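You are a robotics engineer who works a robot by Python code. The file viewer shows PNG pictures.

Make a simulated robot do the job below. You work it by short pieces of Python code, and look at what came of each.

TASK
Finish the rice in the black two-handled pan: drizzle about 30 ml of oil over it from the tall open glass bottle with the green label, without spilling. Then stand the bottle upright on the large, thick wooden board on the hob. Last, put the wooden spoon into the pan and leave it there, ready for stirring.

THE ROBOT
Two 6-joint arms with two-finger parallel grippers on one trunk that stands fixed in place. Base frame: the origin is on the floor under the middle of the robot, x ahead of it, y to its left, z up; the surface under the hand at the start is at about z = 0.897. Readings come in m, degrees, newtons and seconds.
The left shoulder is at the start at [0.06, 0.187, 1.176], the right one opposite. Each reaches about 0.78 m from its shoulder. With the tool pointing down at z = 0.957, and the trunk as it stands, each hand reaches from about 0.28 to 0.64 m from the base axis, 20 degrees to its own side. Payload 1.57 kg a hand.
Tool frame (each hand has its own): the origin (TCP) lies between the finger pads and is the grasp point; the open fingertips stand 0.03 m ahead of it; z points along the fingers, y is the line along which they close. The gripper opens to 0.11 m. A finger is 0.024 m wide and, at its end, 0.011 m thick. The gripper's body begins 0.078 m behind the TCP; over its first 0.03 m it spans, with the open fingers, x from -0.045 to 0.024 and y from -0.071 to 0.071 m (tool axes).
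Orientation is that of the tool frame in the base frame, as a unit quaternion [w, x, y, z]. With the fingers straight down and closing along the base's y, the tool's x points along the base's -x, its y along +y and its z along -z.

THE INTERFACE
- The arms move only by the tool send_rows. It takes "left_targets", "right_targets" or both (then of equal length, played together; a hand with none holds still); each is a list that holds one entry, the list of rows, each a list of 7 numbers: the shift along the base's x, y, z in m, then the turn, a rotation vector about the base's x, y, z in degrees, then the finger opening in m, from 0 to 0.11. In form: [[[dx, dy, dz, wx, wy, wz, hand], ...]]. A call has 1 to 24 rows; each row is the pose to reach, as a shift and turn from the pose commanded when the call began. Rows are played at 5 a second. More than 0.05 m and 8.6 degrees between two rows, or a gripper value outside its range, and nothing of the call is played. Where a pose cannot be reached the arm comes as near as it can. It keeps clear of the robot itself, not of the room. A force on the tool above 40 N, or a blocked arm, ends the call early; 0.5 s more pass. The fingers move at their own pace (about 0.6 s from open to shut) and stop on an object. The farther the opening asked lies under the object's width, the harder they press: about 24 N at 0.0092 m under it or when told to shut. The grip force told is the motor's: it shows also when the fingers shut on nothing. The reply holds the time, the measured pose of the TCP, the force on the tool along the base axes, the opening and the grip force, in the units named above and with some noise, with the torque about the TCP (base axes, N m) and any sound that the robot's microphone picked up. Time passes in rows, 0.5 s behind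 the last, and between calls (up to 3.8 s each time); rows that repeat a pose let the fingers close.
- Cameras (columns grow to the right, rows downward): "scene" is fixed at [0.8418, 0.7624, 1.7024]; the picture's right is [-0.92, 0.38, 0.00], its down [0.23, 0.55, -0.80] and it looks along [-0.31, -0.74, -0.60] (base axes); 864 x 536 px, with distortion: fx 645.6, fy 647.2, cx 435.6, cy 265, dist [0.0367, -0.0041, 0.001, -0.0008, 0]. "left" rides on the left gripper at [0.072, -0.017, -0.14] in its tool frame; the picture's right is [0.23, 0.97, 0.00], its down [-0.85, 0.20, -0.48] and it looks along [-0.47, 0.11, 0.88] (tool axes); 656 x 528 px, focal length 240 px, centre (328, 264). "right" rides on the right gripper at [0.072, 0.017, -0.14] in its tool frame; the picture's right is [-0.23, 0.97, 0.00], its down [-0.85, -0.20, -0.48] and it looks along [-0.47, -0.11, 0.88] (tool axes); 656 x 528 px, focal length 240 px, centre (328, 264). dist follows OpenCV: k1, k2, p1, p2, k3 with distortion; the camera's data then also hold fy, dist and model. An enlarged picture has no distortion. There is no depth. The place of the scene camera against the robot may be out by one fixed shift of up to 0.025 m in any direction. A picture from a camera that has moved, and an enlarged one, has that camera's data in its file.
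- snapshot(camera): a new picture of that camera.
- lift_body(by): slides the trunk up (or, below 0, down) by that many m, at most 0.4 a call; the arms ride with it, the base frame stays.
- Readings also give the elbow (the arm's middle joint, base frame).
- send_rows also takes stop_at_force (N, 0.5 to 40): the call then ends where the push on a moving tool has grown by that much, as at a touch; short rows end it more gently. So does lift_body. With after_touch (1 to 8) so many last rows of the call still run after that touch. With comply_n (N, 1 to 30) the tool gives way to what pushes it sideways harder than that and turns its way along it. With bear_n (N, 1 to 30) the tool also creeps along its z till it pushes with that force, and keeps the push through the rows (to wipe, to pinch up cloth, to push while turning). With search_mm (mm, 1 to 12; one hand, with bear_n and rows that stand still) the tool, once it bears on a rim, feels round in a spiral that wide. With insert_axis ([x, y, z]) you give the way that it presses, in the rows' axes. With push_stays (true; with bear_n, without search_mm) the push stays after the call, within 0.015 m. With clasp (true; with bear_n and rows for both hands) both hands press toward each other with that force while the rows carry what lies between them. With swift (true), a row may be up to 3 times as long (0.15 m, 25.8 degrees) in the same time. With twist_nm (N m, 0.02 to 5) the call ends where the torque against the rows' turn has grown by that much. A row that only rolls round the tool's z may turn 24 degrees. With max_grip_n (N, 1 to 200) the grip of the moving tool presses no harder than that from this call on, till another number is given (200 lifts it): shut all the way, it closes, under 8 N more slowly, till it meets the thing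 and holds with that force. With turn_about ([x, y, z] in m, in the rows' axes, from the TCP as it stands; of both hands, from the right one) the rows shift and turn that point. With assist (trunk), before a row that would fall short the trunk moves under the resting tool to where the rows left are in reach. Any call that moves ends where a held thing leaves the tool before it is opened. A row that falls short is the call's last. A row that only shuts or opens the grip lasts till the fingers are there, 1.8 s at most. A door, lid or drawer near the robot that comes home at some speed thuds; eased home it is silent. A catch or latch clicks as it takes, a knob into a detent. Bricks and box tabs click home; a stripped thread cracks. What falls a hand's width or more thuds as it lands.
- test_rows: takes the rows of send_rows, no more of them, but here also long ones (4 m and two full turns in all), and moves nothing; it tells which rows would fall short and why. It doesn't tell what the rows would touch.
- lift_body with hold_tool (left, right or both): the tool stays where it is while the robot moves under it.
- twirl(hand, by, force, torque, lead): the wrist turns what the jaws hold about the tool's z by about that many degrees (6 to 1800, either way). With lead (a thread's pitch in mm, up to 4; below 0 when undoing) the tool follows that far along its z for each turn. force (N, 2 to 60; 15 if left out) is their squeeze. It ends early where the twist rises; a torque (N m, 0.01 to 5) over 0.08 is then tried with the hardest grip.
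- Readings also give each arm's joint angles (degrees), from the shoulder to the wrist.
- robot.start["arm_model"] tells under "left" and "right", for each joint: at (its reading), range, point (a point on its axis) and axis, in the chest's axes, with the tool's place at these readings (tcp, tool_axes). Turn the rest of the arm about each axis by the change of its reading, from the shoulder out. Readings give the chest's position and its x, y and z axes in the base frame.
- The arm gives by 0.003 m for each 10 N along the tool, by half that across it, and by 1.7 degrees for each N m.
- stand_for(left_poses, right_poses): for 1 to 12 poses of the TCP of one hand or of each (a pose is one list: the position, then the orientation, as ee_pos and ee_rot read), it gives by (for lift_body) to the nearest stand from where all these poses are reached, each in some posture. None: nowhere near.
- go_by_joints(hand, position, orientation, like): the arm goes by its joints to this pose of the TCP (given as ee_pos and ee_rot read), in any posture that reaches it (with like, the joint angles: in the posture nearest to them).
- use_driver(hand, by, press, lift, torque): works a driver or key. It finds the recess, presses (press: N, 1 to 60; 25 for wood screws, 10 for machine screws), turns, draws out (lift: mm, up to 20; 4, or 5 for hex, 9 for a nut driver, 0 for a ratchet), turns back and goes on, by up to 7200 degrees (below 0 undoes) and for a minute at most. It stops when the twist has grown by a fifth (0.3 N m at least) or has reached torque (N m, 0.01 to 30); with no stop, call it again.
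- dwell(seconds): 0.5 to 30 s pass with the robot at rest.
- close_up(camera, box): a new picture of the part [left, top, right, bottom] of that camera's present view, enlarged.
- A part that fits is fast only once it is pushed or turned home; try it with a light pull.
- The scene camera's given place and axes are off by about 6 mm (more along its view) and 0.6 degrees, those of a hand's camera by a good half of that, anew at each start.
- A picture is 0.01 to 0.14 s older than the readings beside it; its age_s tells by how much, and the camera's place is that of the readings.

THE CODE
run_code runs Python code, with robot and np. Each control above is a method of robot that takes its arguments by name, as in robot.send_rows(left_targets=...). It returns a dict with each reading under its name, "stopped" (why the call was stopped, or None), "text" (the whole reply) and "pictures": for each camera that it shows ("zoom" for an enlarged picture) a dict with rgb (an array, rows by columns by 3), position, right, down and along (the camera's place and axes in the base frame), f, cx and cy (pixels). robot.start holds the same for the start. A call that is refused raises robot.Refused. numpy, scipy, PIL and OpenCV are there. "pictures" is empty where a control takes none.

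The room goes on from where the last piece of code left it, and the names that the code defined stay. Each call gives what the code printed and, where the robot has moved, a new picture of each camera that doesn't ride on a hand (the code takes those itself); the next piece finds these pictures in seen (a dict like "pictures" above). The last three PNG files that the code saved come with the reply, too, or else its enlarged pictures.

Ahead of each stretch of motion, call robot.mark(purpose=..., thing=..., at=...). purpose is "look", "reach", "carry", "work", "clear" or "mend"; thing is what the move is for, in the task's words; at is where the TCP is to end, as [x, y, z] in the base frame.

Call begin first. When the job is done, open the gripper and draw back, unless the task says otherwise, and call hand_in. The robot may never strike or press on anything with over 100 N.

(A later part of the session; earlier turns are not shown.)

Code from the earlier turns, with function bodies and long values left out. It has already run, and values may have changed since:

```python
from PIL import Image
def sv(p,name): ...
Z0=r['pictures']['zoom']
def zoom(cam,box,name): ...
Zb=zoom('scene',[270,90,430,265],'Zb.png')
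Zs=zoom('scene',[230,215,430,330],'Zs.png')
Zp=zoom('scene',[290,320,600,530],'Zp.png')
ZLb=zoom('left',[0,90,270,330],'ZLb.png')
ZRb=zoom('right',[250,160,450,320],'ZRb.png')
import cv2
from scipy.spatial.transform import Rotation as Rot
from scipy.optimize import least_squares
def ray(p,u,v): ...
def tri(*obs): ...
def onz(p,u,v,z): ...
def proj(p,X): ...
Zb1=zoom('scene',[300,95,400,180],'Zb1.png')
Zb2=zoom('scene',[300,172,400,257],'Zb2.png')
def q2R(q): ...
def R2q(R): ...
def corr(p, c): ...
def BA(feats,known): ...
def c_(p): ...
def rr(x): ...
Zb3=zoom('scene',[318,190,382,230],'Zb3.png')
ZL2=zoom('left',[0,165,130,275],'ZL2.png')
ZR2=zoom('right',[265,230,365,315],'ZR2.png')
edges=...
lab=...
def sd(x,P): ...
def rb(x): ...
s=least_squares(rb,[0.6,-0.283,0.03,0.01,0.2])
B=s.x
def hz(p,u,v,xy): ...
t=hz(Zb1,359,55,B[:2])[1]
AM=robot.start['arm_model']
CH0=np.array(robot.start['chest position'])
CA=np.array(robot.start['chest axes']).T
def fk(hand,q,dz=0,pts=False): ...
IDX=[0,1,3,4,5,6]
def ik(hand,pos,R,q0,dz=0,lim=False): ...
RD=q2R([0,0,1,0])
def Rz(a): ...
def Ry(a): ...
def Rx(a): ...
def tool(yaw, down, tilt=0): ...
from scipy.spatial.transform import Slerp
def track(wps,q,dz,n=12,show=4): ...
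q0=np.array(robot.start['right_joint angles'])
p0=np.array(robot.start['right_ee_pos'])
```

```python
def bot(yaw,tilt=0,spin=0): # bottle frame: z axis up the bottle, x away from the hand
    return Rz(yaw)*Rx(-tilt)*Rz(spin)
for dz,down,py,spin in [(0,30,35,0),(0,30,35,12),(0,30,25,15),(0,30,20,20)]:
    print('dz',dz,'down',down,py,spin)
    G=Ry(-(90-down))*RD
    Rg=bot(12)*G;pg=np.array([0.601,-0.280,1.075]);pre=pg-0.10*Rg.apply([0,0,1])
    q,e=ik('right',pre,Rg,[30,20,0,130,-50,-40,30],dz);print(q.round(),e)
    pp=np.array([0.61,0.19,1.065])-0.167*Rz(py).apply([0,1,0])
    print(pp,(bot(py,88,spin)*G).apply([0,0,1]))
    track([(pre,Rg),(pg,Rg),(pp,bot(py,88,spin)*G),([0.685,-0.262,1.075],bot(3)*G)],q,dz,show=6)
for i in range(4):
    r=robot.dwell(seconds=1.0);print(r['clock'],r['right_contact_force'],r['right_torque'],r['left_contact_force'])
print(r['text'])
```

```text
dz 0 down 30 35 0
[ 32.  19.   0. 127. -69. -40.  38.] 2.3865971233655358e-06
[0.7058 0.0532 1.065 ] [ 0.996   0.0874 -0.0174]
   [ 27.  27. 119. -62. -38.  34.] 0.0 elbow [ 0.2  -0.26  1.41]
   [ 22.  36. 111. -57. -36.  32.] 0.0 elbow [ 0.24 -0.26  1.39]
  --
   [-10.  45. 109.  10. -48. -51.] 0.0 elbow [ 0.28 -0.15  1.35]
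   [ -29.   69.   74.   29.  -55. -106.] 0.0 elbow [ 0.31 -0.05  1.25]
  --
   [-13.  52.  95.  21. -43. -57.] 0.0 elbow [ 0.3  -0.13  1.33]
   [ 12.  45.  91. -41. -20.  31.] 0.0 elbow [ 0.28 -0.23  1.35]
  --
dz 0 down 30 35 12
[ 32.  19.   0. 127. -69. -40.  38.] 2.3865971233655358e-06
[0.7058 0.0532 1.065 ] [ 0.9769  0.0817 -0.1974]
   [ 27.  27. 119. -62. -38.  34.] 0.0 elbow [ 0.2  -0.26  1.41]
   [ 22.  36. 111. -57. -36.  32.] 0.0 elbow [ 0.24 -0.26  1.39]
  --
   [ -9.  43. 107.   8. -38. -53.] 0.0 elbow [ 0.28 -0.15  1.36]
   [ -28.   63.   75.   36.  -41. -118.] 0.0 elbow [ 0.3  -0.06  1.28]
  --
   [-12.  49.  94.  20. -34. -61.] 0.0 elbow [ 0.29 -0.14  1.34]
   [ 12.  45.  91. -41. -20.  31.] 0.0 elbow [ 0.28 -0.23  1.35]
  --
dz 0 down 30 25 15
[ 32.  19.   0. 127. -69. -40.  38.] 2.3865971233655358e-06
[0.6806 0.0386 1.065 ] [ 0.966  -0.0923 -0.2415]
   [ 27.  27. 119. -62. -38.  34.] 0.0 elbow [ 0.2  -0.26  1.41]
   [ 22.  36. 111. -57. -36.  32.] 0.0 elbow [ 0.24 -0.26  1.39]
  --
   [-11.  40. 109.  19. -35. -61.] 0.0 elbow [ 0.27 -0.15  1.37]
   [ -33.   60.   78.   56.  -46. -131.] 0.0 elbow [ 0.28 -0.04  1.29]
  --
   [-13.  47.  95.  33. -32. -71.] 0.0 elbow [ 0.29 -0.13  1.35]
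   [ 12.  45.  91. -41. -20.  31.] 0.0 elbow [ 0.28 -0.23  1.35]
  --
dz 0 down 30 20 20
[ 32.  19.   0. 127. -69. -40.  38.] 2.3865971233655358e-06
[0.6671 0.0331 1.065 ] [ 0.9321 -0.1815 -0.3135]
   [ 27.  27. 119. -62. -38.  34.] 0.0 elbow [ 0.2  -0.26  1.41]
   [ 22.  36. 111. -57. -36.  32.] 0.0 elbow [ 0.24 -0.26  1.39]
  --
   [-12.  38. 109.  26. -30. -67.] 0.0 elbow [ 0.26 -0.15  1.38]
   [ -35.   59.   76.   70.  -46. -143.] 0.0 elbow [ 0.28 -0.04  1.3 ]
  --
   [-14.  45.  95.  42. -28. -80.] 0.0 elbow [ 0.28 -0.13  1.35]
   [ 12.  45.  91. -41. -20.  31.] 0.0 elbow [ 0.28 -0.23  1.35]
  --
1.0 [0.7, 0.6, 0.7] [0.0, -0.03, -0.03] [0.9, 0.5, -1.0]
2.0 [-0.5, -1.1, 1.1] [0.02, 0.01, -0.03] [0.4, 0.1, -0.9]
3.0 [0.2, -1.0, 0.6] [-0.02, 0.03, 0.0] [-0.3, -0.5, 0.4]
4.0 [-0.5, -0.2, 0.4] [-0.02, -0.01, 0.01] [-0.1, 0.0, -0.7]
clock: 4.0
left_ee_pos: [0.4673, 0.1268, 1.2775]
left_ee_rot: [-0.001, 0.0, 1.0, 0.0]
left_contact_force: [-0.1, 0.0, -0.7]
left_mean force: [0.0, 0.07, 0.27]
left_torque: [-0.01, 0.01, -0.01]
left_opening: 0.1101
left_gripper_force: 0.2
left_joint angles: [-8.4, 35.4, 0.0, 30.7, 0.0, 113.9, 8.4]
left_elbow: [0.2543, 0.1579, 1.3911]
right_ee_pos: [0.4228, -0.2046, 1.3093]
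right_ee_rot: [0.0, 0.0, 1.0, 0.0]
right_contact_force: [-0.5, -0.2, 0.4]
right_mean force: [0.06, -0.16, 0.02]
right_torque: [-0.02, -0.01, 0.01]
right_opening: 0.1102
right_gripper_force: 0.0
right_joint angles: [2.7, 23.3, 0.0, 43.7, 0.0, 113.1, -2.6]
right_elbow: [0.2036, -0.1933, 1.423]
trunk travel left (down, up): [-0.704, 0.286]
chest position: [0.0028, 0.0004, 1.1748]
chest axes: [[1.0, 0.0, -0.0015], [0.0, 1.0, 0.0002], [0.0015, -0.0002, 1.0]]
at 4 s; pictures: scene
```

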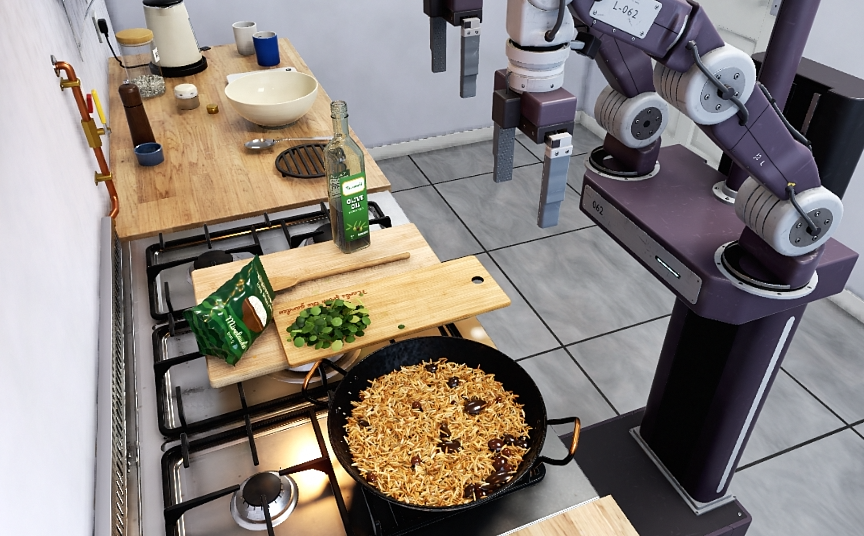

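```python
G=Ry(-60)*RD
BXY=np.array([0.601,-0.2797]);YAW=11.8
Rg=bot(YAW)*G
pg=np.r_[BXY,1.078]-0.003*Rz(YAW).apply([1,0,0])
q0=np.array(r['right_joint angles'])
for back,up in [(0.10,0.05),(0.11,0.04),(0.09,0.05)]:
    pre=pg-back*Rz(YAW).apply([1,0,0])+[0,0,up]
    q1,e=ik('right',pre,Rg,[30,20,0,130,-50,-40,30]);print(pre,q1.round())
    for s in np.linspace(0,1,11):
        p,R=fk('right',q0*(1-s)+q1*s)
        tips=[p+R@[x,y,0.03] for x in(-0.012,0.012) for y in (-0.066,-0.055,0.055,0.066)]
        print('  ',round(s,1),p.round(3),R[:,2].round(2),round(min(sd(B,t) for t in tips),3))
```

```text
[ 0.5002 -0.3008  1.128 ] [ 34.  17.   0. 130. -70. -41.  37.]
   0.0 [ 0.422 -0.204  1.31 ] [-0.  0. -1.] 0.133
   0.1 [ 0.462 -0.257  1.284] [ 0.11 -0.13 -0.98] 0.098
   0.2 [ 0.491 -0.314  1.264] [ 0.21 -0.28 -0.94] 0.041
   0.3 [ 0.513 -0.366  1.25 ] [ 0.31 -0.4  -0.86] 0.025
   0.4 [ 0.53  -0.407  1.238] [ 0.4  -0.49 -0.78] 0.054
   0.5 [ 0.543 -0.433  1.225] [ 0.5  -0.52 -0.69] 0.079
   0.6 [ 0.551 -0.441  1.208] [ 0.61 -0.49 -0.62] 0.084
   0.7 [ 0.554 -0.43   1.187] [ 0.71 -0.4  -0.58] 0.067
   0.8 [ 0.548 -0.401  1.164] [ 0.79 -0.25 -0.56] 0.03
   0.9 [ 0.53  -0.357  1.142] [ 0.84 -0.05 -0.54] 0.013
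   1.0 [ 0.5   -0.301  1.128] [ 0.85  0.18 -0.5 ] 0.052
[ 0.4904 -0.3028  1.118 ] [ 35.  17.   0. 132. -69. -43.  34.]
   0.0 [ 0.422 -0.204  1.31 ] [-0.  0. -1.] 0.133
   0.1 [ 0.462 -0.258  1.283] [ 0.11 -0.13 -0.99] 0.098
   0.2 [ 0.491 -0.315  1.261] [ 0.21 -0.27 -0.94] 0.041
   0.3 [ 0.512 -0.367  1.244] [ 0.3  -0.4  -0.87] 0.027
   0.4 [ 0.528 -0.409  1.229] [ 0.39 -0.48 -0.78] 0.056
   0.5 [ 0.539 -0.435  1.214] [ 0.49 -0.51 -0.7 ] 0.081
   0.6 [ 0.546 -0.444  1.196] [ 0.6  -0.48 -0.64] 0.086
   0.7 [ 0.547 -0.433  1.173] [ 0.7  -0.39 -0.6 ] 0.069
   0.8 [ 0.539 -0.404  1.149] [ 0.78 -0.24 -0.58] 0.035
   0.9 [ 0.52  -0.359  1.129] [ 0.83 -0.04 -0.55] 0.024
   1.0 [ 0.49  -0.303  1.118] [ 0.85  0.18 -0.5 ] 0.061
[ 0.51   -0.2987  1.128 ] [ 33.  18.   0. 128. -70. -40.  38.]
   0.0 [ 0.422 -0.204  1.31 ] [-0.  0. -1.] 0.133
   0.1 [ 0.462 -0.256  1.284] [ 0.11 -0.13 -0.98] 0.098
   0.2 [ 0.492 -0.311  1.264] [ 0.21 -0.27 -0.94] 0.04
   0.3 [ 0.515 -0.362  1.25 ] [ 0.31 -0.4  -0.86] 0.021
   0.4 [ 0.533 -0.402  1.237] [ 0.4  -0.48 -0.78] 0.048
   0.5 [ 0.547 -0.428  1.225] [ 0.5  -0.52 -0.69] 0.073
   0.6 [ 0.557 -0.436  1.209] [ 0.61 -0.49 -0.63] 0.079
   0.7 [ 0.561 -0.425  1.188] [ 0.71 -0.39 -0.58] 0.063
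   0.8 [ 0.556 -0.397  1.164] [ 0.79 -0.24 -0.56] 0.026
   0.9 [ 0.539 -0.354  1.142] [ 0.84 -0.05 -0.54] 0.003
   1.0 [ 0.51  -0.299  1.128] [ 0.85  0.18 -0.5 ] 0.045
at 4 s; pictures: none, as the robot has not moved
```

```python
CMD={'right':[np.array(robot.start['right_ee_pos']),q2R(robot.start['right_ee_rot'])],'left':[np.array(robot.start['left_ee_pos']),q2R(robot.start['left_ee_rot'])]}
def mkrows(hand,poses):
    p0,R0_=CMD[hand];rows=[];pp,Rp=p0,R0_
    for p,R,o in poses:
        assert np.linalg.norm(p-pp)<0.0499 and np.degrees((R*Rp.inv()).magnitude())<8.59,(np.linalg.norm(p-pp),np.degrees((R*Rp.inv()).magnitude()))
        pp,Rp=p,R
        rows.append([float(v) for v in np.r_[p-p0,(R*R0_.inv()).as_rotvec(degrees=True),o]])
    return [rows]
def send(right=None,left=None,quiet=False,**kw):
    a={}
    if right: a['right_targets']=mkrows('right',right)
    if left: a['left_targets']=mkrows('left',left)
    r=robot.send_rows(**a,**kw)
    for h,ps in (('right',right),('left',left)):
        if ps:
            if r['stopped']: CMD[h]=[np.array(r[h+'_ee_pos']),q2R(r[h+'_ee_rot'])]
            else: CMD[h]=[np.array(ps[-1][0]),ps[-1][1]]
            if not quiet: print(h,'t',r['clock'],'stop',r['stopped'],'pos',r[h+'_ee_pos'],'err',(np.array(r[h+'_ee_pos'])-ps[-1][0]).round(4),(q2R(r[h+'_ee_rot'])*ps[-1][1].inv()).as_rotvec(degrees=True).round(2),'F',r[h+'_contact_force'],'T',r[h+'_torque'],'open',r[h+'_opening'],r[h+'_gripper_force'],'q',r[h+'_joint angles'],'chest',r['chest position'])
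    return r
def test(right=None,left=None):
    a={}
    if right: a['right_targets']=mkrows('right',right)
    if left: a['left_targets']=mkrows('left',left)
    print(robot.test_rows(**a)['text'])
def sm(s,a=0,b=1):
    x=np.clip((s-a)/(b-a),0,1);return x*x*(3-2*x)
def bez(P,s):
    P=[np.array(p,float) for p in P]
    while len(P)>1: P=[a*(1-s)+b*s for a,b in zip(P[:-1],P[1:])]
    return P[0]
def showq(poses,q,hand='right'):
    for p,R,o in poses:
        q,e=ik(hand,p,R,q);print('  ',p.round(3),q[IDX].round(),round(e,3))
    return q
pre=pg-0.10*Rz(YAW).apply([1,0,0])+[0,0,0.04]
N=18;path=[]
for k in range(1,N+1):
    s=k/N
    p=bez([p0,[0.475,-0.215,1.13],pre],sm(s))
    az=np.degrees(np.arctan2(p[1]+0.187,p[0]-0.061))*sm(s,0,0.25)
    w=sm(s,0.55,1)
    path.append((p,Rz(az*(1-w)+YAW*w)*Ry(-60*sm(s,0,0.68))*RD,0.11))
showq(path,q0);test(path)
```

```text
[ 0.423 -0.204  1.306] [  3.  21.  49.   0. 109.  -2.] 0.0
   [ 0.426 -0.205  1.297] [  3.  17.  58.   0. 101.  -2.] 0.0
   [ 0.43  -0.206  1.283] [ 3. 11. 69.  0. 90. -1.] 0.0
   [ 0.435 -0.208  1.266] [ 3.  6. 82.  0. 78. -0.] 0.0
   [ 0.441 -0.211  1.247] [ 4.  1. 94.  0. 63. -0.] 0.0
   [ 0.448 -0.215  1.227] [  4.  -3. 106.   0.  48.  -0.] 0.0
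   [ 0.454 -0.22   1.207] [  5.  -6. 117.   0.  32.  -0.] 0.0
   [ 0.461 -0.226  1.189] [  6.  -6. 127.   0.  16.  -0.] 0.0
   [ 0.468 -0.234  1.172] [  7.  -5. 134.   3.   1.  -3.] 0.0
   [ 0.474 -0.242  1.157] [  8.  -2. 140.  -0. -13.   0.] 0.0
   [ 0.48  -0.252  1.145] [ 10.   2. 142.  -5. -23.   3.] 0.0
   [ 0.485 -0.261  1.135] [ 13.   6. 143. -13. -29.   7.] 0.0
   [ 0.49  -0.271  1.128] [ 18.   9. 142. -24. -32.  13.] 0.0
   [ 0.493 -0.28   1.124] [ 23.  11. 139. -37. -34.  20.] 0.0
   [ 0.496 -0.288  1.121] [ 27.  14. 137. -49. -37.  25.] 0.0
   [ 0.498 -0.295  1.119] [ 31.  16. 134. -59. -39.  30.] 0.0
   [ 0.5   -0.299  1.118] [ 33.  18. 131. -65. -41.  33.] 0.0
   [ 0.5   -0.301  1.118] [ 34.  18. 130. -68. -42.  34.] 0.0
every row is in reach
at 4 s; pictures: scene
```

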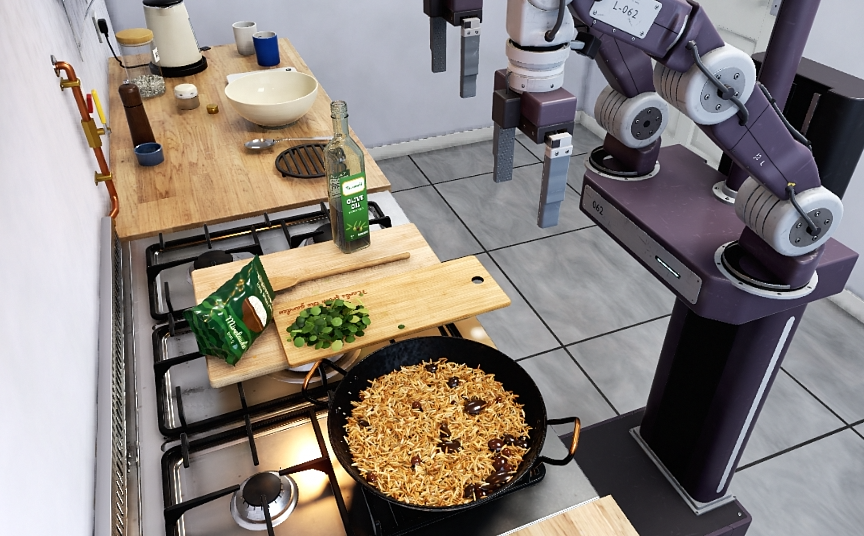

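```python
path=[]
for k in range(1,N+1):
    s=k/N
    p=bez([p0,[0.505,-0.215,1.15],pre],sm(s))
    az=np.degrees(np.arctan2(p[1]+0.187,p[0]-0.061))*sm(s,0,0.25)
    w=sm(s,0.58,1)
    path.append((p,Rz(az*(1-w)+YAW*w)*Ry(-60*sm(s,0,0.68))*RD,0.11))
robot.mark(purpose='reach',thing='tall open glass bottle with the green label',at=[float(v) for v in pg])
r=send(path)
def snap(cam,name):
    p=robot.snapshot(camera=cam)['pictures'][cam];p['cam']=cam;sv(p,name);return p
def zoom(cam,box,name=None):
    z=robot.close_up(camera=cam,box=[int(b) for b in box])['pictures']['zoom'];z['cam']=cam
    if name: sv(z,name)
    return z
R1=snap('right','R1.png')
print(proj(c_(R1),[np.r_[BXY,z] for z in (0.951,1.0,1.05,1.1)]))
```

```text
right t 8.7 stop None pos [0.4999, -0.301, 1.1189] err [-0.0003 -0.0002  0.0009] [ 0.36  0.26 -0.31] F [-0.3, -0.7, 0.4] T [-0.01, 0.02, 0.04] open 0.1102 0.0 q [33.7, 17.5, 0.0, 130.5, -67.8, -41.7, 34.9] chest [0.0025, 0.0001, 1.1748]
[[305.9982 112.8139]
 [315.0676 155.031 ]
 [324.4498 198.7045]
 [333.9637 242.9914]]
at 9 s; pictures: scene, R1.png
```

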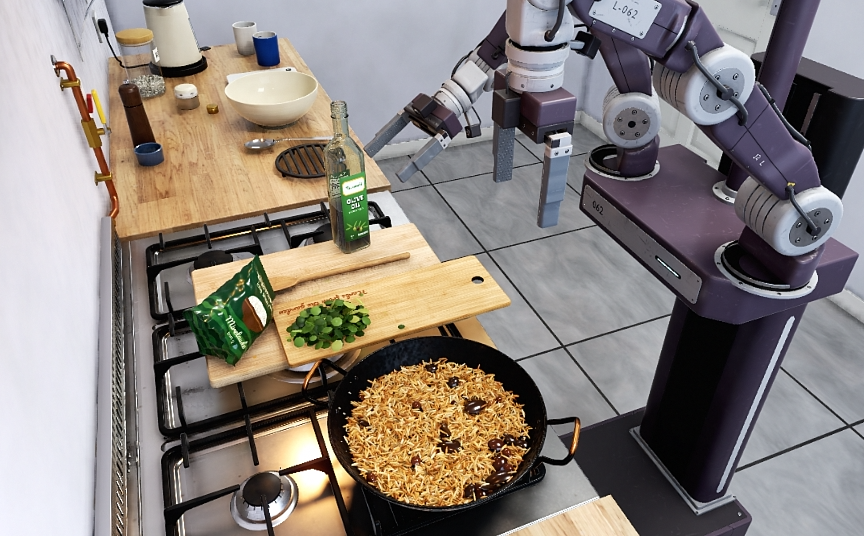

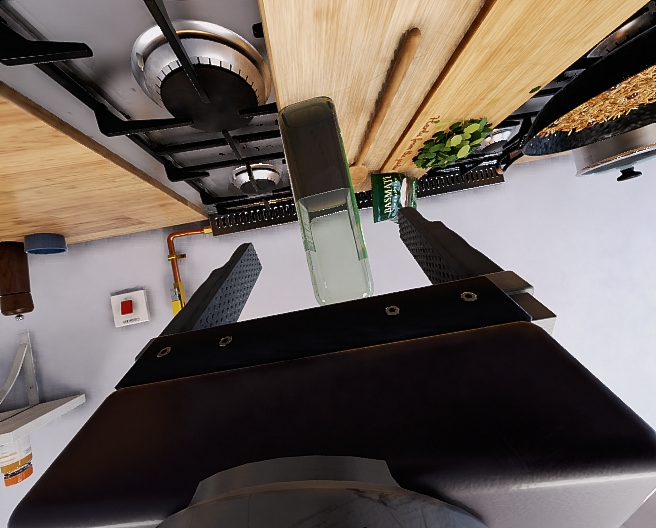

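```python
def rsq(a,rr_,n=8):
    P=[]
    for i,(sx,sy) in enumerate([(1,1),(-1,1),(-1,-1),(1,-1)]):
        for t in np.linspace(0,np.pi/2,n): P.append([sx*(a-rr_)+rr_*np.cos(t+i*np.pi/2),sy*(a-rr_)+rr_*np.sin(t+i*np.pi/2)])
    return np.array(P)
def overlay(p,name,base,Rb,extra=[]):
    im=np.ascontiguousarray(p['rgb']).astype(np.uint8).copy()
    for a,rr_,h in [(0.031,0.015,0),(0.031,0.015,0.196),(0.0138,0.0138,0.231),(0.0138,0.0138,0.291)]+extra:
        P=rsq(a,rr_);P=Rb.apply(np.c_[P,np.full(len(P),h)])+base
        cv2.polylines(im,[np.round(proj(c_(p),P)*8).astype(np.int32)],True,(255,0,0),1,cv2.LINE_AA,3)
    Image.fromarray(im).save(name)
ZR3=zoom('right',[210,85,450,315],'ZR3.png')
overlay(ZR3,'ZR3o.png',np.r_[BXY,0.951],bot(YAW),[(0.028,0.012,0.101)])
ZR4=zoom('right',[275,165,385,235],'ZR4.png')
```

```text
at 9 s; pictures: ZR3.png, ZR3o.png, ZR4.png
```

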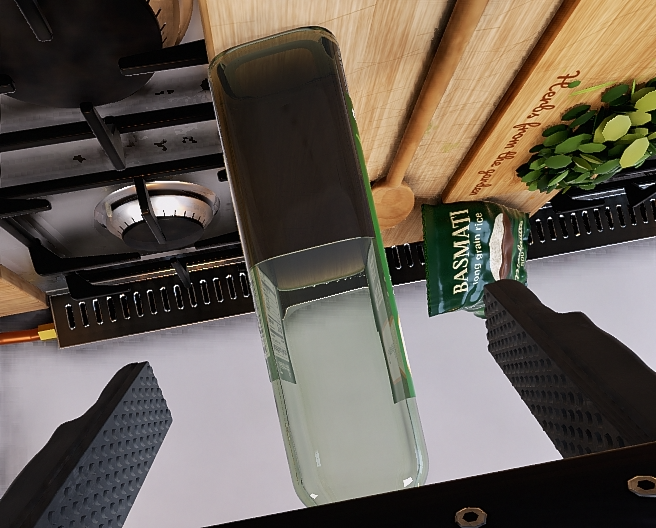

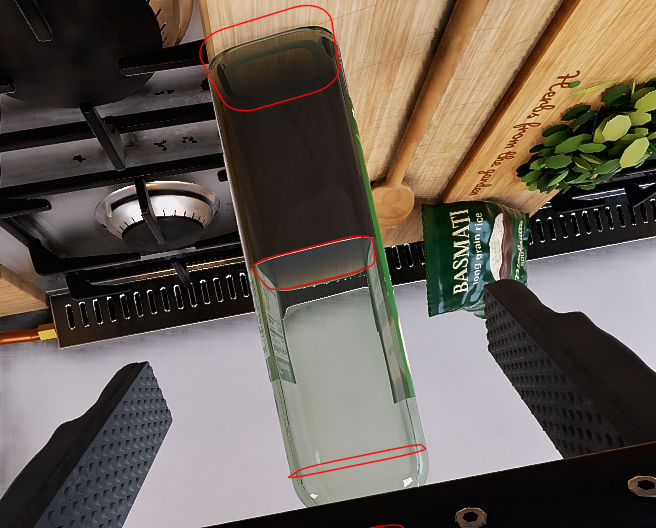

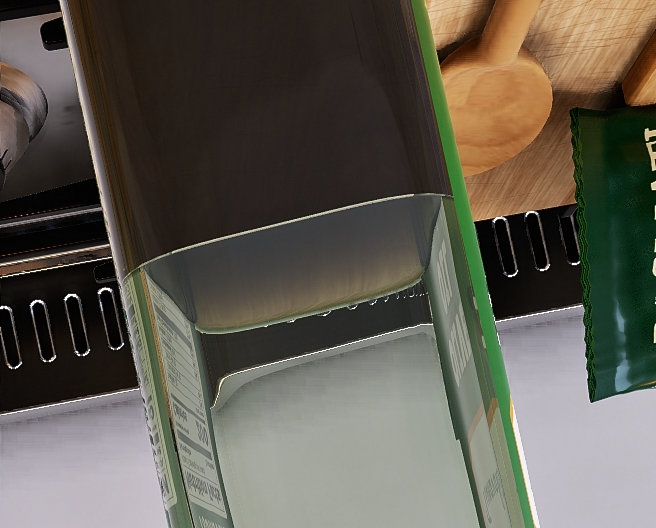

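```python
N=8
path=[(pre+(pg-pre)*sm(k/N),Rg,0.11-0.025*sm(k/N,0.4,1)) for k in range(1,N+1)]
path+=[(pg,Rg,0.068),(pg,Rg,0.045)]
r=send(path)
R2=snap('right','R2.png')
Zg=zoom('scene',[280,90,440,265],'Zg.png')
```

```text
right t 11.8 stop None pos [0.5972, -0.28, 1.0804] err [-0.0009  0.0003  0.0024] [ 0.28 -0.22  0.15] F [0.3, 1.1, 0.2] T [-0.02, -0.07, 0.01] open 0.0617 24.0 q [22.4, 34.5, 0.0, 111.8, -56.7, -35.9, 32.5] chest [0.0031, 0.0003, 1.1748]
at 12 s; pictures: scene, R2.png, Zg.png
```

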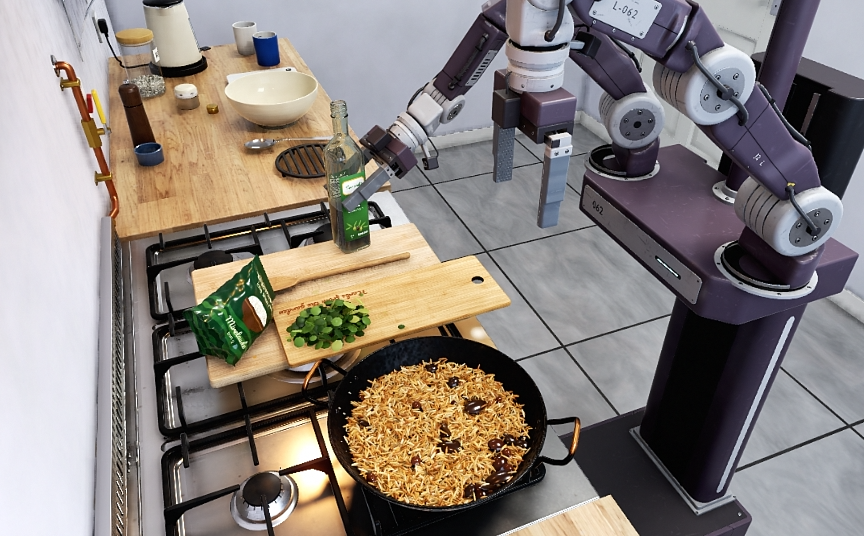

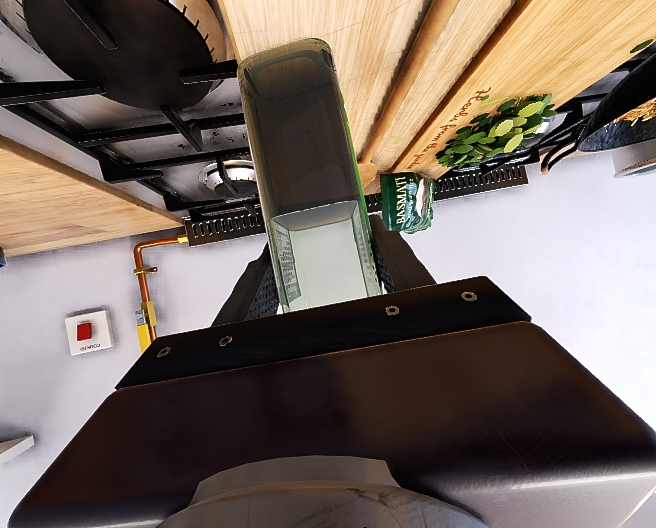

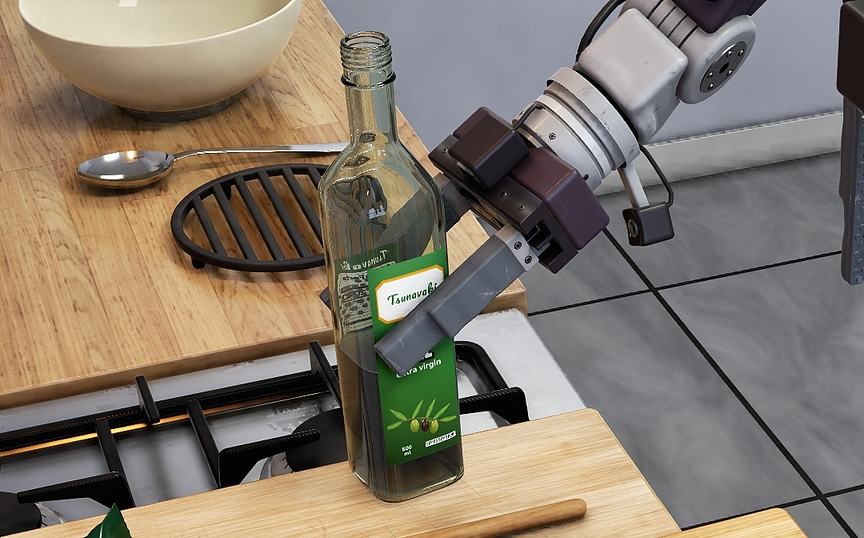

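```python
rG=r
Tp=np.array(r['right_ee_pos']);TR=q2R(r['right_ee_rot'])
# bottle frame (origin at base centre) in tool frame
bT_p=TR.inv().apply(np.r_[BXY,0.951]-Tp);bT_R=TR.inv()*bot(YAW)
def bottle_pose(r):
    R=q2R(r['right_ee_rot']);return np.array(r['right_ee_pos'])+R.apply(bT_p),R*bT_R
ZR5=zoom('right',[245,165,395,275],'ZR5.png')
overlay(ZR5,'ZR5o.png',np.r_[BXY,0.951],bot(YAW),[(0.0282,0.012,0.101)])
ZR6=zoom('right',[215,20,365,130],'ZR6.png')
overlay(ZR6,'ZR6o.png',np.r_[BXY,0.951],bot(YAW),[(0.0282,0.012,0.011)])
# voxel model
g=np.arange(-0.0295,0.03,0.001);zz=np.arange(0.0105,0.291,0.001)
X,Y,Z=np.meshgrid(g,g,zz,indexing='ij')
rng=np.random.default_rng(0);X=X+rng.uniform(-5e-4,5e-4,X.shape);Y=Y+rng.uniform(-5e-4,5e-4,X.shape);Z=Z+rng.uniform(-5e-4,5e-4,X.shape)
def prof(z):
    w=sm(z,0.192,0.236);return 0.0282*(1-w)+0.0107*w,0.012*(1-w)+0.0107*w
a_,r_=prof(Z);qx=np.abs(X)-(a_-r_);qy=np.abs(Y)-(a_-r_)
ins=np.hypot(np.maximum(qx,0),np.maximum(qy,0))<r_
VOX=np.c_[X[ins],Y[ins],Z[ins]]
V0=(VOX[:,2]<0.101).sum()/1000;print('cap',len(VOX)/1000,'V0',V0)
def lipz(up): return 0.291*up[2]-0.0107*np.hypot(up[0],up[1])
for spin in (0,12):
  for t in (70,75,78,80,82,83,84,85,86,87,88,89,90):
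    up=bot(30,t,spin).inv().apply([0,0,1]);h=np.sort(VOX@up);lz=lipz(up)
    print(spin,t,'retained',np.searchsorted(h,lz)/1000,'head mm',round((h[int(V0*1000)]-lz)*1000,1),'after 30',round((h[int(V0*1000-30000)]-lz)*1000,1))
```

```text
cap 644.416 V0 278.185
0 70 retained 630.105 head mm -54.9 after 30 -58.3
0 75 retained 601.754 head mm -38.9 after 30 -41.7
0 78 retained 568.45 head mm -29.4 after 30 -32.1
0 80 retained 533.368 head mm -23.1 after 30 -25.7
0 82 retained 478.822 head mm -16.8 after 30 -19.4
0 83 retained 442.644 head mm -13.7 after 30 -16.3
0 84 retained 405.45 head mm -10.6 after 30 -13.1
0 85 retained 368.297 head mm -7.5 after 30 -10.0
0 86 retained 331.215 head mm -4.4 after 30 -6.9
0 87 retained 294.395 head mm -1.3 after 30 -3.8
0 88 retained 257.641 head mm 1.6 after 30 -0.8
0 89 retained 221.001 head mm 4.5 after 30 2.2
0 90 retained 184.65 head mm 7.3 after 30 5.0
12 70 retained 629.724 head mm -54.9 after 30 -58.3
12 75 retained 601.945 head mm -38.9 after 30 -41.7
12 78 retained 568.936 head mm -29.4 after 30 -32.0
12 80 retained 533.962 head mm -23.0 after 30 -25.7
12 82 retained 479.906 head mm -16.8 after 30 -19.3
12 83 retained 444.609 head mm -13.6 after 30 -16.2
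12 84 retained 407.373 head mm -10.5 after 30 -13.1
12 85 retained 369.532 head mm -7.4 after 30 -9.9
12 86 retained 331.741 head mm -4.3 after 30 -6.8
12 87 retained 294.0 head mm -1.3 after 30 -3.7
12 88 retained 256.5 head mm 1.7 after 30 -0.7
12 89 retained 219.023 head mm 4.6 after 30 2.3
12 90 retained 181.886 head mm 7.4 after 30 5.2
at 12 s; pictures: ZR5o.png, ZR6.png, ZR6o.png
```

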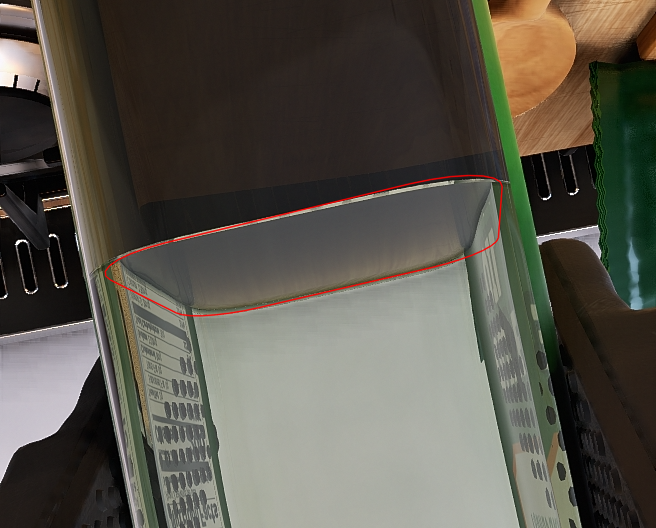

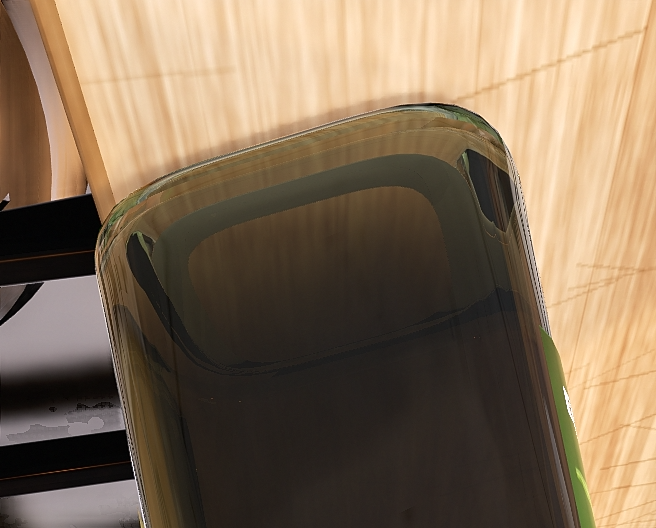

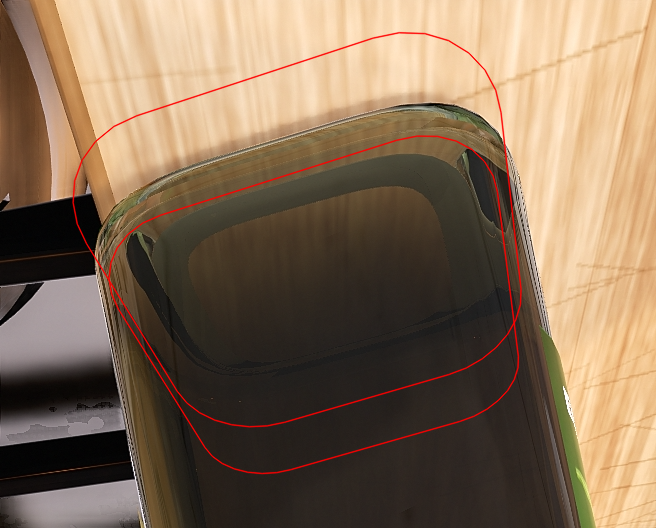

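```python
print('bag top corner',tri((c_(Zs),115,187),(c_(ZR4),590,400)))
print('bag low corner',tri((c_(Zs),197,372),(c_(ZR4),571,110)))
print('bag others',onz(c_(Z0),236,480,0.955),onz(c_(Z0),302,400,0.96),tri((c_(Z0),236,480),(c_(ZR3),529,213)))
print('far handle',onz(c_(Zp),115,103,1.003),onz(c_(Zp),68,185,1.003))
print('spoon tip',tri((c_(Zs),778,193),(c_(ZLb),319,159),(c_(ZRb),299,189),(c_(R1),416,31)))
print('spoon neck',tri((c_(Zs),290,302),(c_(ZR4),497,57)))
print('spoon far end',[onz(c_(ZR4),470,174,z) for z in (0.96,0.965,0.97)])
LIP=np.array([0,0,0.291])
def tcp_for(lip,Rb):
    base=np.array(lip)-Rb.apply(LIP);R=Rb*bT_R.inv();return base-R.apply(bT_p),R
PY,SP=24,14
lipP=np.array([0.595,0.195,1.072])
pE,RE=tcp_for(lipP+[0,0,0.028],bot(PY,78,SP));print(pE,tcp_for(lipP,bot(PY,90,SP))[0])
N=36;carry=[];lpath=[]
pl0,Rl0=CMD['left']
for k in range(1,N+1):
    s=k/N
    w=sm(s,0.10,0.85)
    p=pg*(1-w)+pE*w;p[2]=pg[2]+0.065*sm(s,0,0.25)+(pE[2]-pg[2]-0.065)*sm(s,0.55,1)
    t=sm(s,0.30,1)
    Rb=bot(YAW+(PY-YAW)*w,78*t,SP*t)
    Ra=Rb*G;Rc=Rb*bT_R.inv()
    carry.append((p,Slerp([0,1],Rot.concatenate([Ra,Rc]))(w),0.045))
    a=38*sm(s,0,0.5);sh=np.array([0.061,0.188,0])
    lpath.append((sh+Rz(a).apply(pl0-sh),Rl0,0.11))
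showq(carry[::3]+[(*tcp_for(lipP,bot(PY,t,SP)),0) for t in (85,92)],np.array(r['right_joint angles']))
for p,R,o in carry[::3]:
    Rb=R*bT_R;b=p+R.apply(bT_p);P=Rb.apply(np.c_[rsq(.031,.015),np.zeros(32)])+b
    print(b.round(3),P[:,2].min().round(3),P[:,0].max().round(3),(b+Rb.apply(LIP)).round(3))
test(carry[:24],lpath[:24])
```

```text
bag top corner (array([ 0.7885, -0.1705,  1.0544]), array([0.0007, 0.0007]))
bag low corner (array([ 0.7728, -0.1608,  0.9656]), array([0.0013, 0.0013]))
bag others [ 0.8637 -0.0284  0.955 ] [ 0.7865 -0.1105  0.96  ] (array([ 0.8636, -0.0235,  0.9596]), array([0., 0.]))
far handle [0.7418 0.06   1.003 ] [0.7804 0.1107 1.003 ]
spoon tip (array([ 0.5109, -0.1941,  0.96  ]), array([0.0013, 0.0012, 0.0006, 0.0017]))
spoon neck (array([ 0.7281, -0.194 ,  0.964 ]), array([0.0015, 0.0015]))
spoon far end [array([ 0.8334, -0.1813,  0.96  ]), array([ 0.819 , -0.1852,  0.965 ]), array([ 0.8046, -0.1891,  0.97  ])]
[0.6559 0.049  1.0668] [0.6573 0.0458 1.0724]
   [ 0.598 -0.28   1.08 ] [ 22.  35. 111. -57. -35.  33.] 0.0
   [ 0.598 -0.28   1.105] [ 22.  31. 111. -63. -33.  40.] 0.0
   [ 0.601 -0.266  1.135] [ 20.  27. 110. -69. -30.  48.] 0.0
   [ 0.606 -0.234  1.143] [ 16.  25. 110. -67. -28.  49.] 0.0
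   [ 0.614 -0.188  1.143] [  9.  25. 110. -59. -24.  42.] 0.0
   [ 0.623 -0.136  1.143] [ -0.  26. 109. -41. -19.  22.] 0.0
   [ 0.633 -0.081  1.143] [-10.  28. 105.  -7. -15. -16.] 0.0
   [ 0.642 -0.03   1.139] [-19.  32. 100.  32. -17. -63.] 0.0
   [0.649 0.012 1.124] [-26.  39.  94.  51. -24. -92.] 0.0
   [0.654 0.04  1.104] [ -31.   46.   89.   58.  -32. -108.] 0.0
   [0.656 0.049 1.084] [ -33.   51.   86.   59.  -38. -117.] 0.0
   [0.656 0.049 1.07 ] [ -34.   54.   85.   58.  -43. -121.] 0.0
   [0.657 0.046 1.058] [ -35.   58.   83.   57.  -49. -125.] 0.0
   [0.657 0.046 1.078] [ -36.   58.   83.   57.  -53. -132.] 0.0
[ 0.601 -0.281  0.951] 0.951 0.635 [ 0.602 -0.279  1.242]
[ 0.601 -0.28   0.976] 0.975 0.635 [ 0.603 -0.279  1.267]
[ 0.604 -0.266  1.005] 1.005 0.638 [ 0.605 -0.265  1.296]
[ 0.61  -0.234  1.014] 1.013 0.644 [ 0.611 -0.232  1.305]
[ 0.619 -0.192  1.014] 1.013 0.653 [ 0.617 -0.183  1.305]
[ 0.633 -0.154  1.015] 1.01 0.668 [ 0.62  -0.111  1.303]
[ 0.651 -0.121  1.021] 1.01 0.686 [ 0.619 -0.029  1.295]
[ 0.671 -0.094  1.03 ] 1.013 0.706 [0.614 0.053 1.275]
[ 0.689 -0.073  1.035] 1.011 0.724 [0.608 0.122 1.236]
[ 0.703 -0.06   1.038] 1.009 0.736 [0.602 0.169 1.186]
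[ 0.709 -0.06   1.04 ] 1.008 0.742 [0.598 0.189 1.139]
[ 0.71  -0.064  1.04 ] 1.006 0.743 [0.595 0.194 1.107]
every row is in reach
at 12 s; pictures: scene
```

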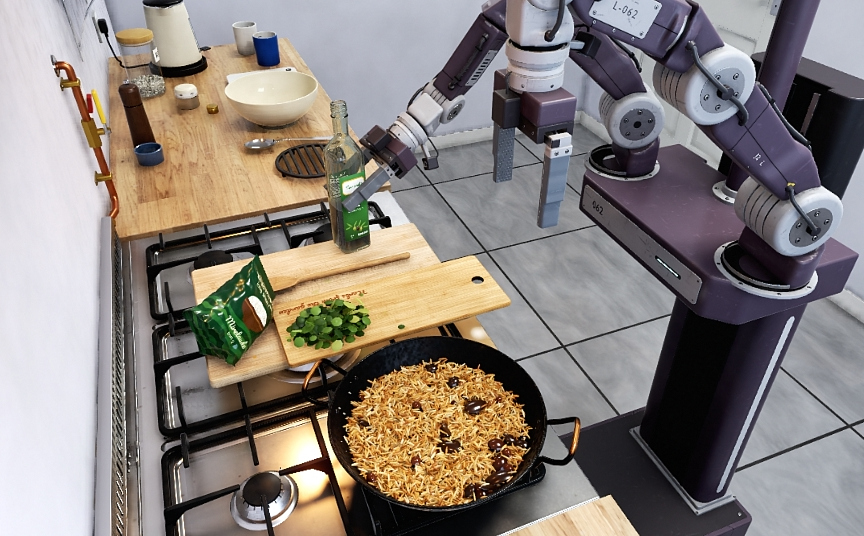

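```python
PY,SP=29,17
lipP=np.array([0.595,0.195,1.072])
T1=66
pE,RE=tcp_for(lipP+[0,-0.005,0.095],bot(PY,T1,SP));print(pE)
N=24;carry=[];lpath=[]
for k in range(1,N+1):
    s=k/N
    w=sm(s,0.12,1)
    p=pg*(1-w)+pE*w;p[2]=pg[2]+0.072*sm(s,0,0.3)+(pE[2]-pg[2]-0.072)*sm(s,0.6,1)
    t=sm(s,0.30,1)
    Rb=bot(YAW+(PY-YAW)*w,T1*t,SP*t)
    carry.append((p,Slerp([0,1],Rot.concatenate([Rb*G,Rb*bT_R.inv()]))(w),0.045))
    lpath.append((sh+Rz(38*sm(s,0,0.6)).apply(pl0-sh),Rl0,0.11))
showq(carry[1::2]+[(*tcp_for(lipP,bot(PY,t,SP)),0) for t in (85,92)],np.array(r['right_joint angles']))
print([round((( R*bT_R).apply(np.c_[rsq(.031,.015),np.zeros(32)])+p+R.apply(bT_p))[:,2].min(),3) for p,R,o in carry])
robot.mark(purpose='carry',thing='tall open glass bottle with the green label',at=[float(v) for v in pE])
r=send(carry,lpath)
b,Rb=bottle_pose(r)
R3=snap('right','R3.png')
Z3=zoom('scene',[280,170,520,370]);overlay(Z3,'Z3.png',b,Rb)
L3=snap('left','L3.png')
```

```text
[0.6634 0.0588 1.1019]
   [ 0.598 -0.28   1.092] [ 22.  33. 111. -60. -34.  36.] 0.0
   [ 0.599 -0.278  1.12 ] [ 22.  29. 110. -66. -32.  44.] 0.0
   [ 0.602 -0.26   1.145] [ 20.  26. 109. -72. -29.  52.] 0.0
   [ 0.608 -0.23   1.15 ] [ 16.  25. 109. -70. -27.  51.] 0.0
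   [ 0.615 -0.191  1.15 ] [  9.  25. 109. -63. -24.  42.] 0.0
   [ 0.624 -0.145  1.15 ] [  2.  26. 108. -50. -19.  25.] 0.0
   [ 0.633 -0.097  1.15 ] [ -6.  27. 105. -28. -14.  -4.] 0.0
   [ 0.642 -0.05   1.146] [-14.  30. 101.   8. -12. -47.] 0.0
   [ 0.651 -0.008  1.135] [-20.  35.  95.  38. -15. -85.] 0.0
   [0.657 0.027 1.12 ] [ -26.   41.   90.   52.  -20. -107.] 0.0
   [0.662 0.05  1.107] [ -29.   45.   85.   59.  -23. -119.] 0.0
   [0.663 0.059 1.102] [ -30.   47.   83.   61.  -24. -123.] 0.0
   [0.67  0.052 1.059] [ -33.   57.   82.   52.  -42. -126.] 0.0
   [0.67  0.052 1.078] [ -34.   57.   82.   53.  -46. -133.] 0.0
[np.float64(0.952), np.float64(0.962), np.float64(0.975), np.float64(0.99), np.float64(1.004), np.float64(1.015), np.float64(1.02), np.float64(1.02), np.float64(1.019), np.float64(1.018), np.float64(1.017), np.float64(1.017), np.float64(1.017), np.float64(1.018), np.float64(1.021), np.float64(1.022), np.float64(1.022), np.float64(1.021), np.float64(1.02), np.float64(1.02), np.float64(1.019), np.float64(1.018), np.float64(1.017), np.float64(1.017)]
right t 17.6 stop None pos [0.6615, 0.0594, 1.1018] err [-0.0019  0.0006 -0.0001] [-0.23  0.08 -0.06] F [0.6, -0.6, -5.5] T [0.12, 0.1, -0.02] open 0.0617 24.3 q [-30.2, 46.4, 0.0, 84.1, 61.1, -24.7, -123.6] chest [0.0019, 0.0013, 1.1749]
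left t 17.6 stop None pos [0.4148, 0.3915, 1.2791] err [-0.0041  0.0013  0.0015] [0. 0. 0.] F [0.0, -0.7, 0.4] T [-0.01, 0.03, -0.03] open 0.1101 0.0 q [29.9, 34.7, 0.0, 31.4, 0.0, 113.8, -29.9] chest [0.0019, 0.0013, 1.1749]
at 18 s; pictures: scene, R3.png, Z3.png, L3.png
```

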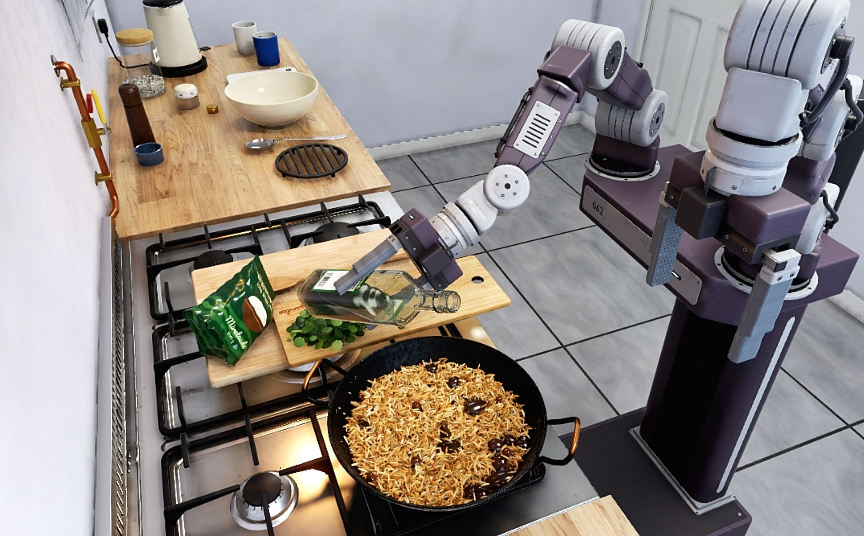

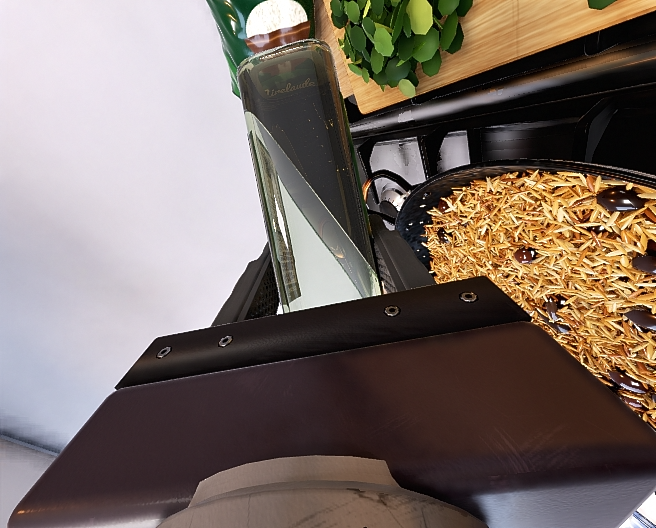

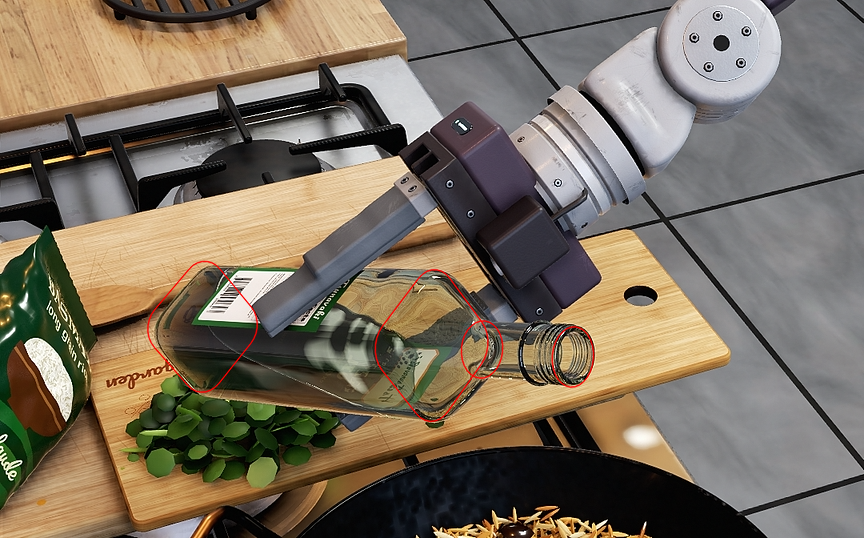

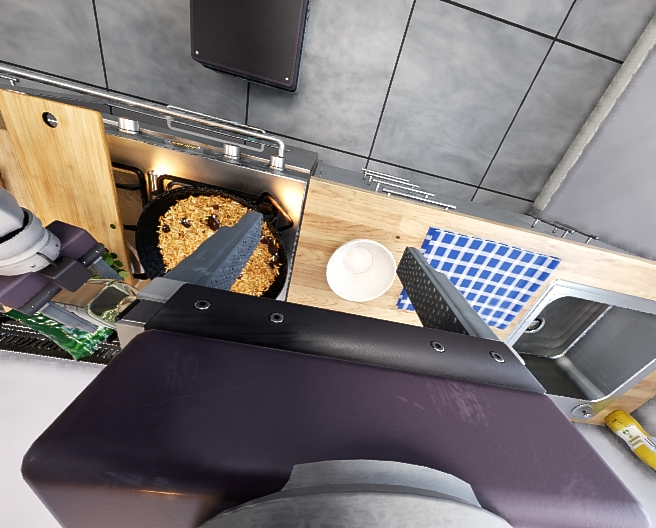

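```python
LB=[225,30,405,315]
ZV0=zoom('right',LB,'ZV0.png');rV0=r
def lipz_(t): return 1.066+0.162*np.cos(np.radians(t))
def pour_pose(t,xy,z=None):
    p,R=tcp_for(np.r_[xy,lipz_(t) if z is None else z],bot(PY,t,SP));return (p,R,0.045)
N=10
XY0=np.array([0.590,0.215])
path=[]
for k in range(1,N+1):
    s=sm(k/N)
    path.append(pour_pose(T1+(82-T1)*s,np.array([0.595,0.19])*(1-s)+XY0*s,1.167*(1-s)+lipz_(82)*s))
robot.mark(purpose='work',thing='oil from the bottle over the rice in the pan',at=[float(v) for v in pour_pose(89,XY0)[0]])
r=send(path)
def tilt_of(r): return np.degrees(np.arccos(bottle_pose(r)[1].apply([0,0,1])[2]))
print(tilt_of(r))
ZV1=zoom('right',LB,'ZV1.png');rV1=r
Z4=zoom('scene',[290,250,510,430],'Z4.png')
```

```text
right t 20.8 stop None pos [0.6647, 0.0724, 1.0673] err [ 0.0004 -0.0007  0.0006] [ 0.17  0.   -0.07] F [0.0, 0.4, -5.4] T [0.1, 0.07, 0.02] open 0.0617 24.1 q [-34.8, 55.8, 0.0, 80.7, 57.5, -39.5, -128.8] chest [0.0021, 0.0017, 1.1749]
81.84744693673169
at 21 s; pictures: scene, ZV0.png, ZV1.png, Z4.png
```

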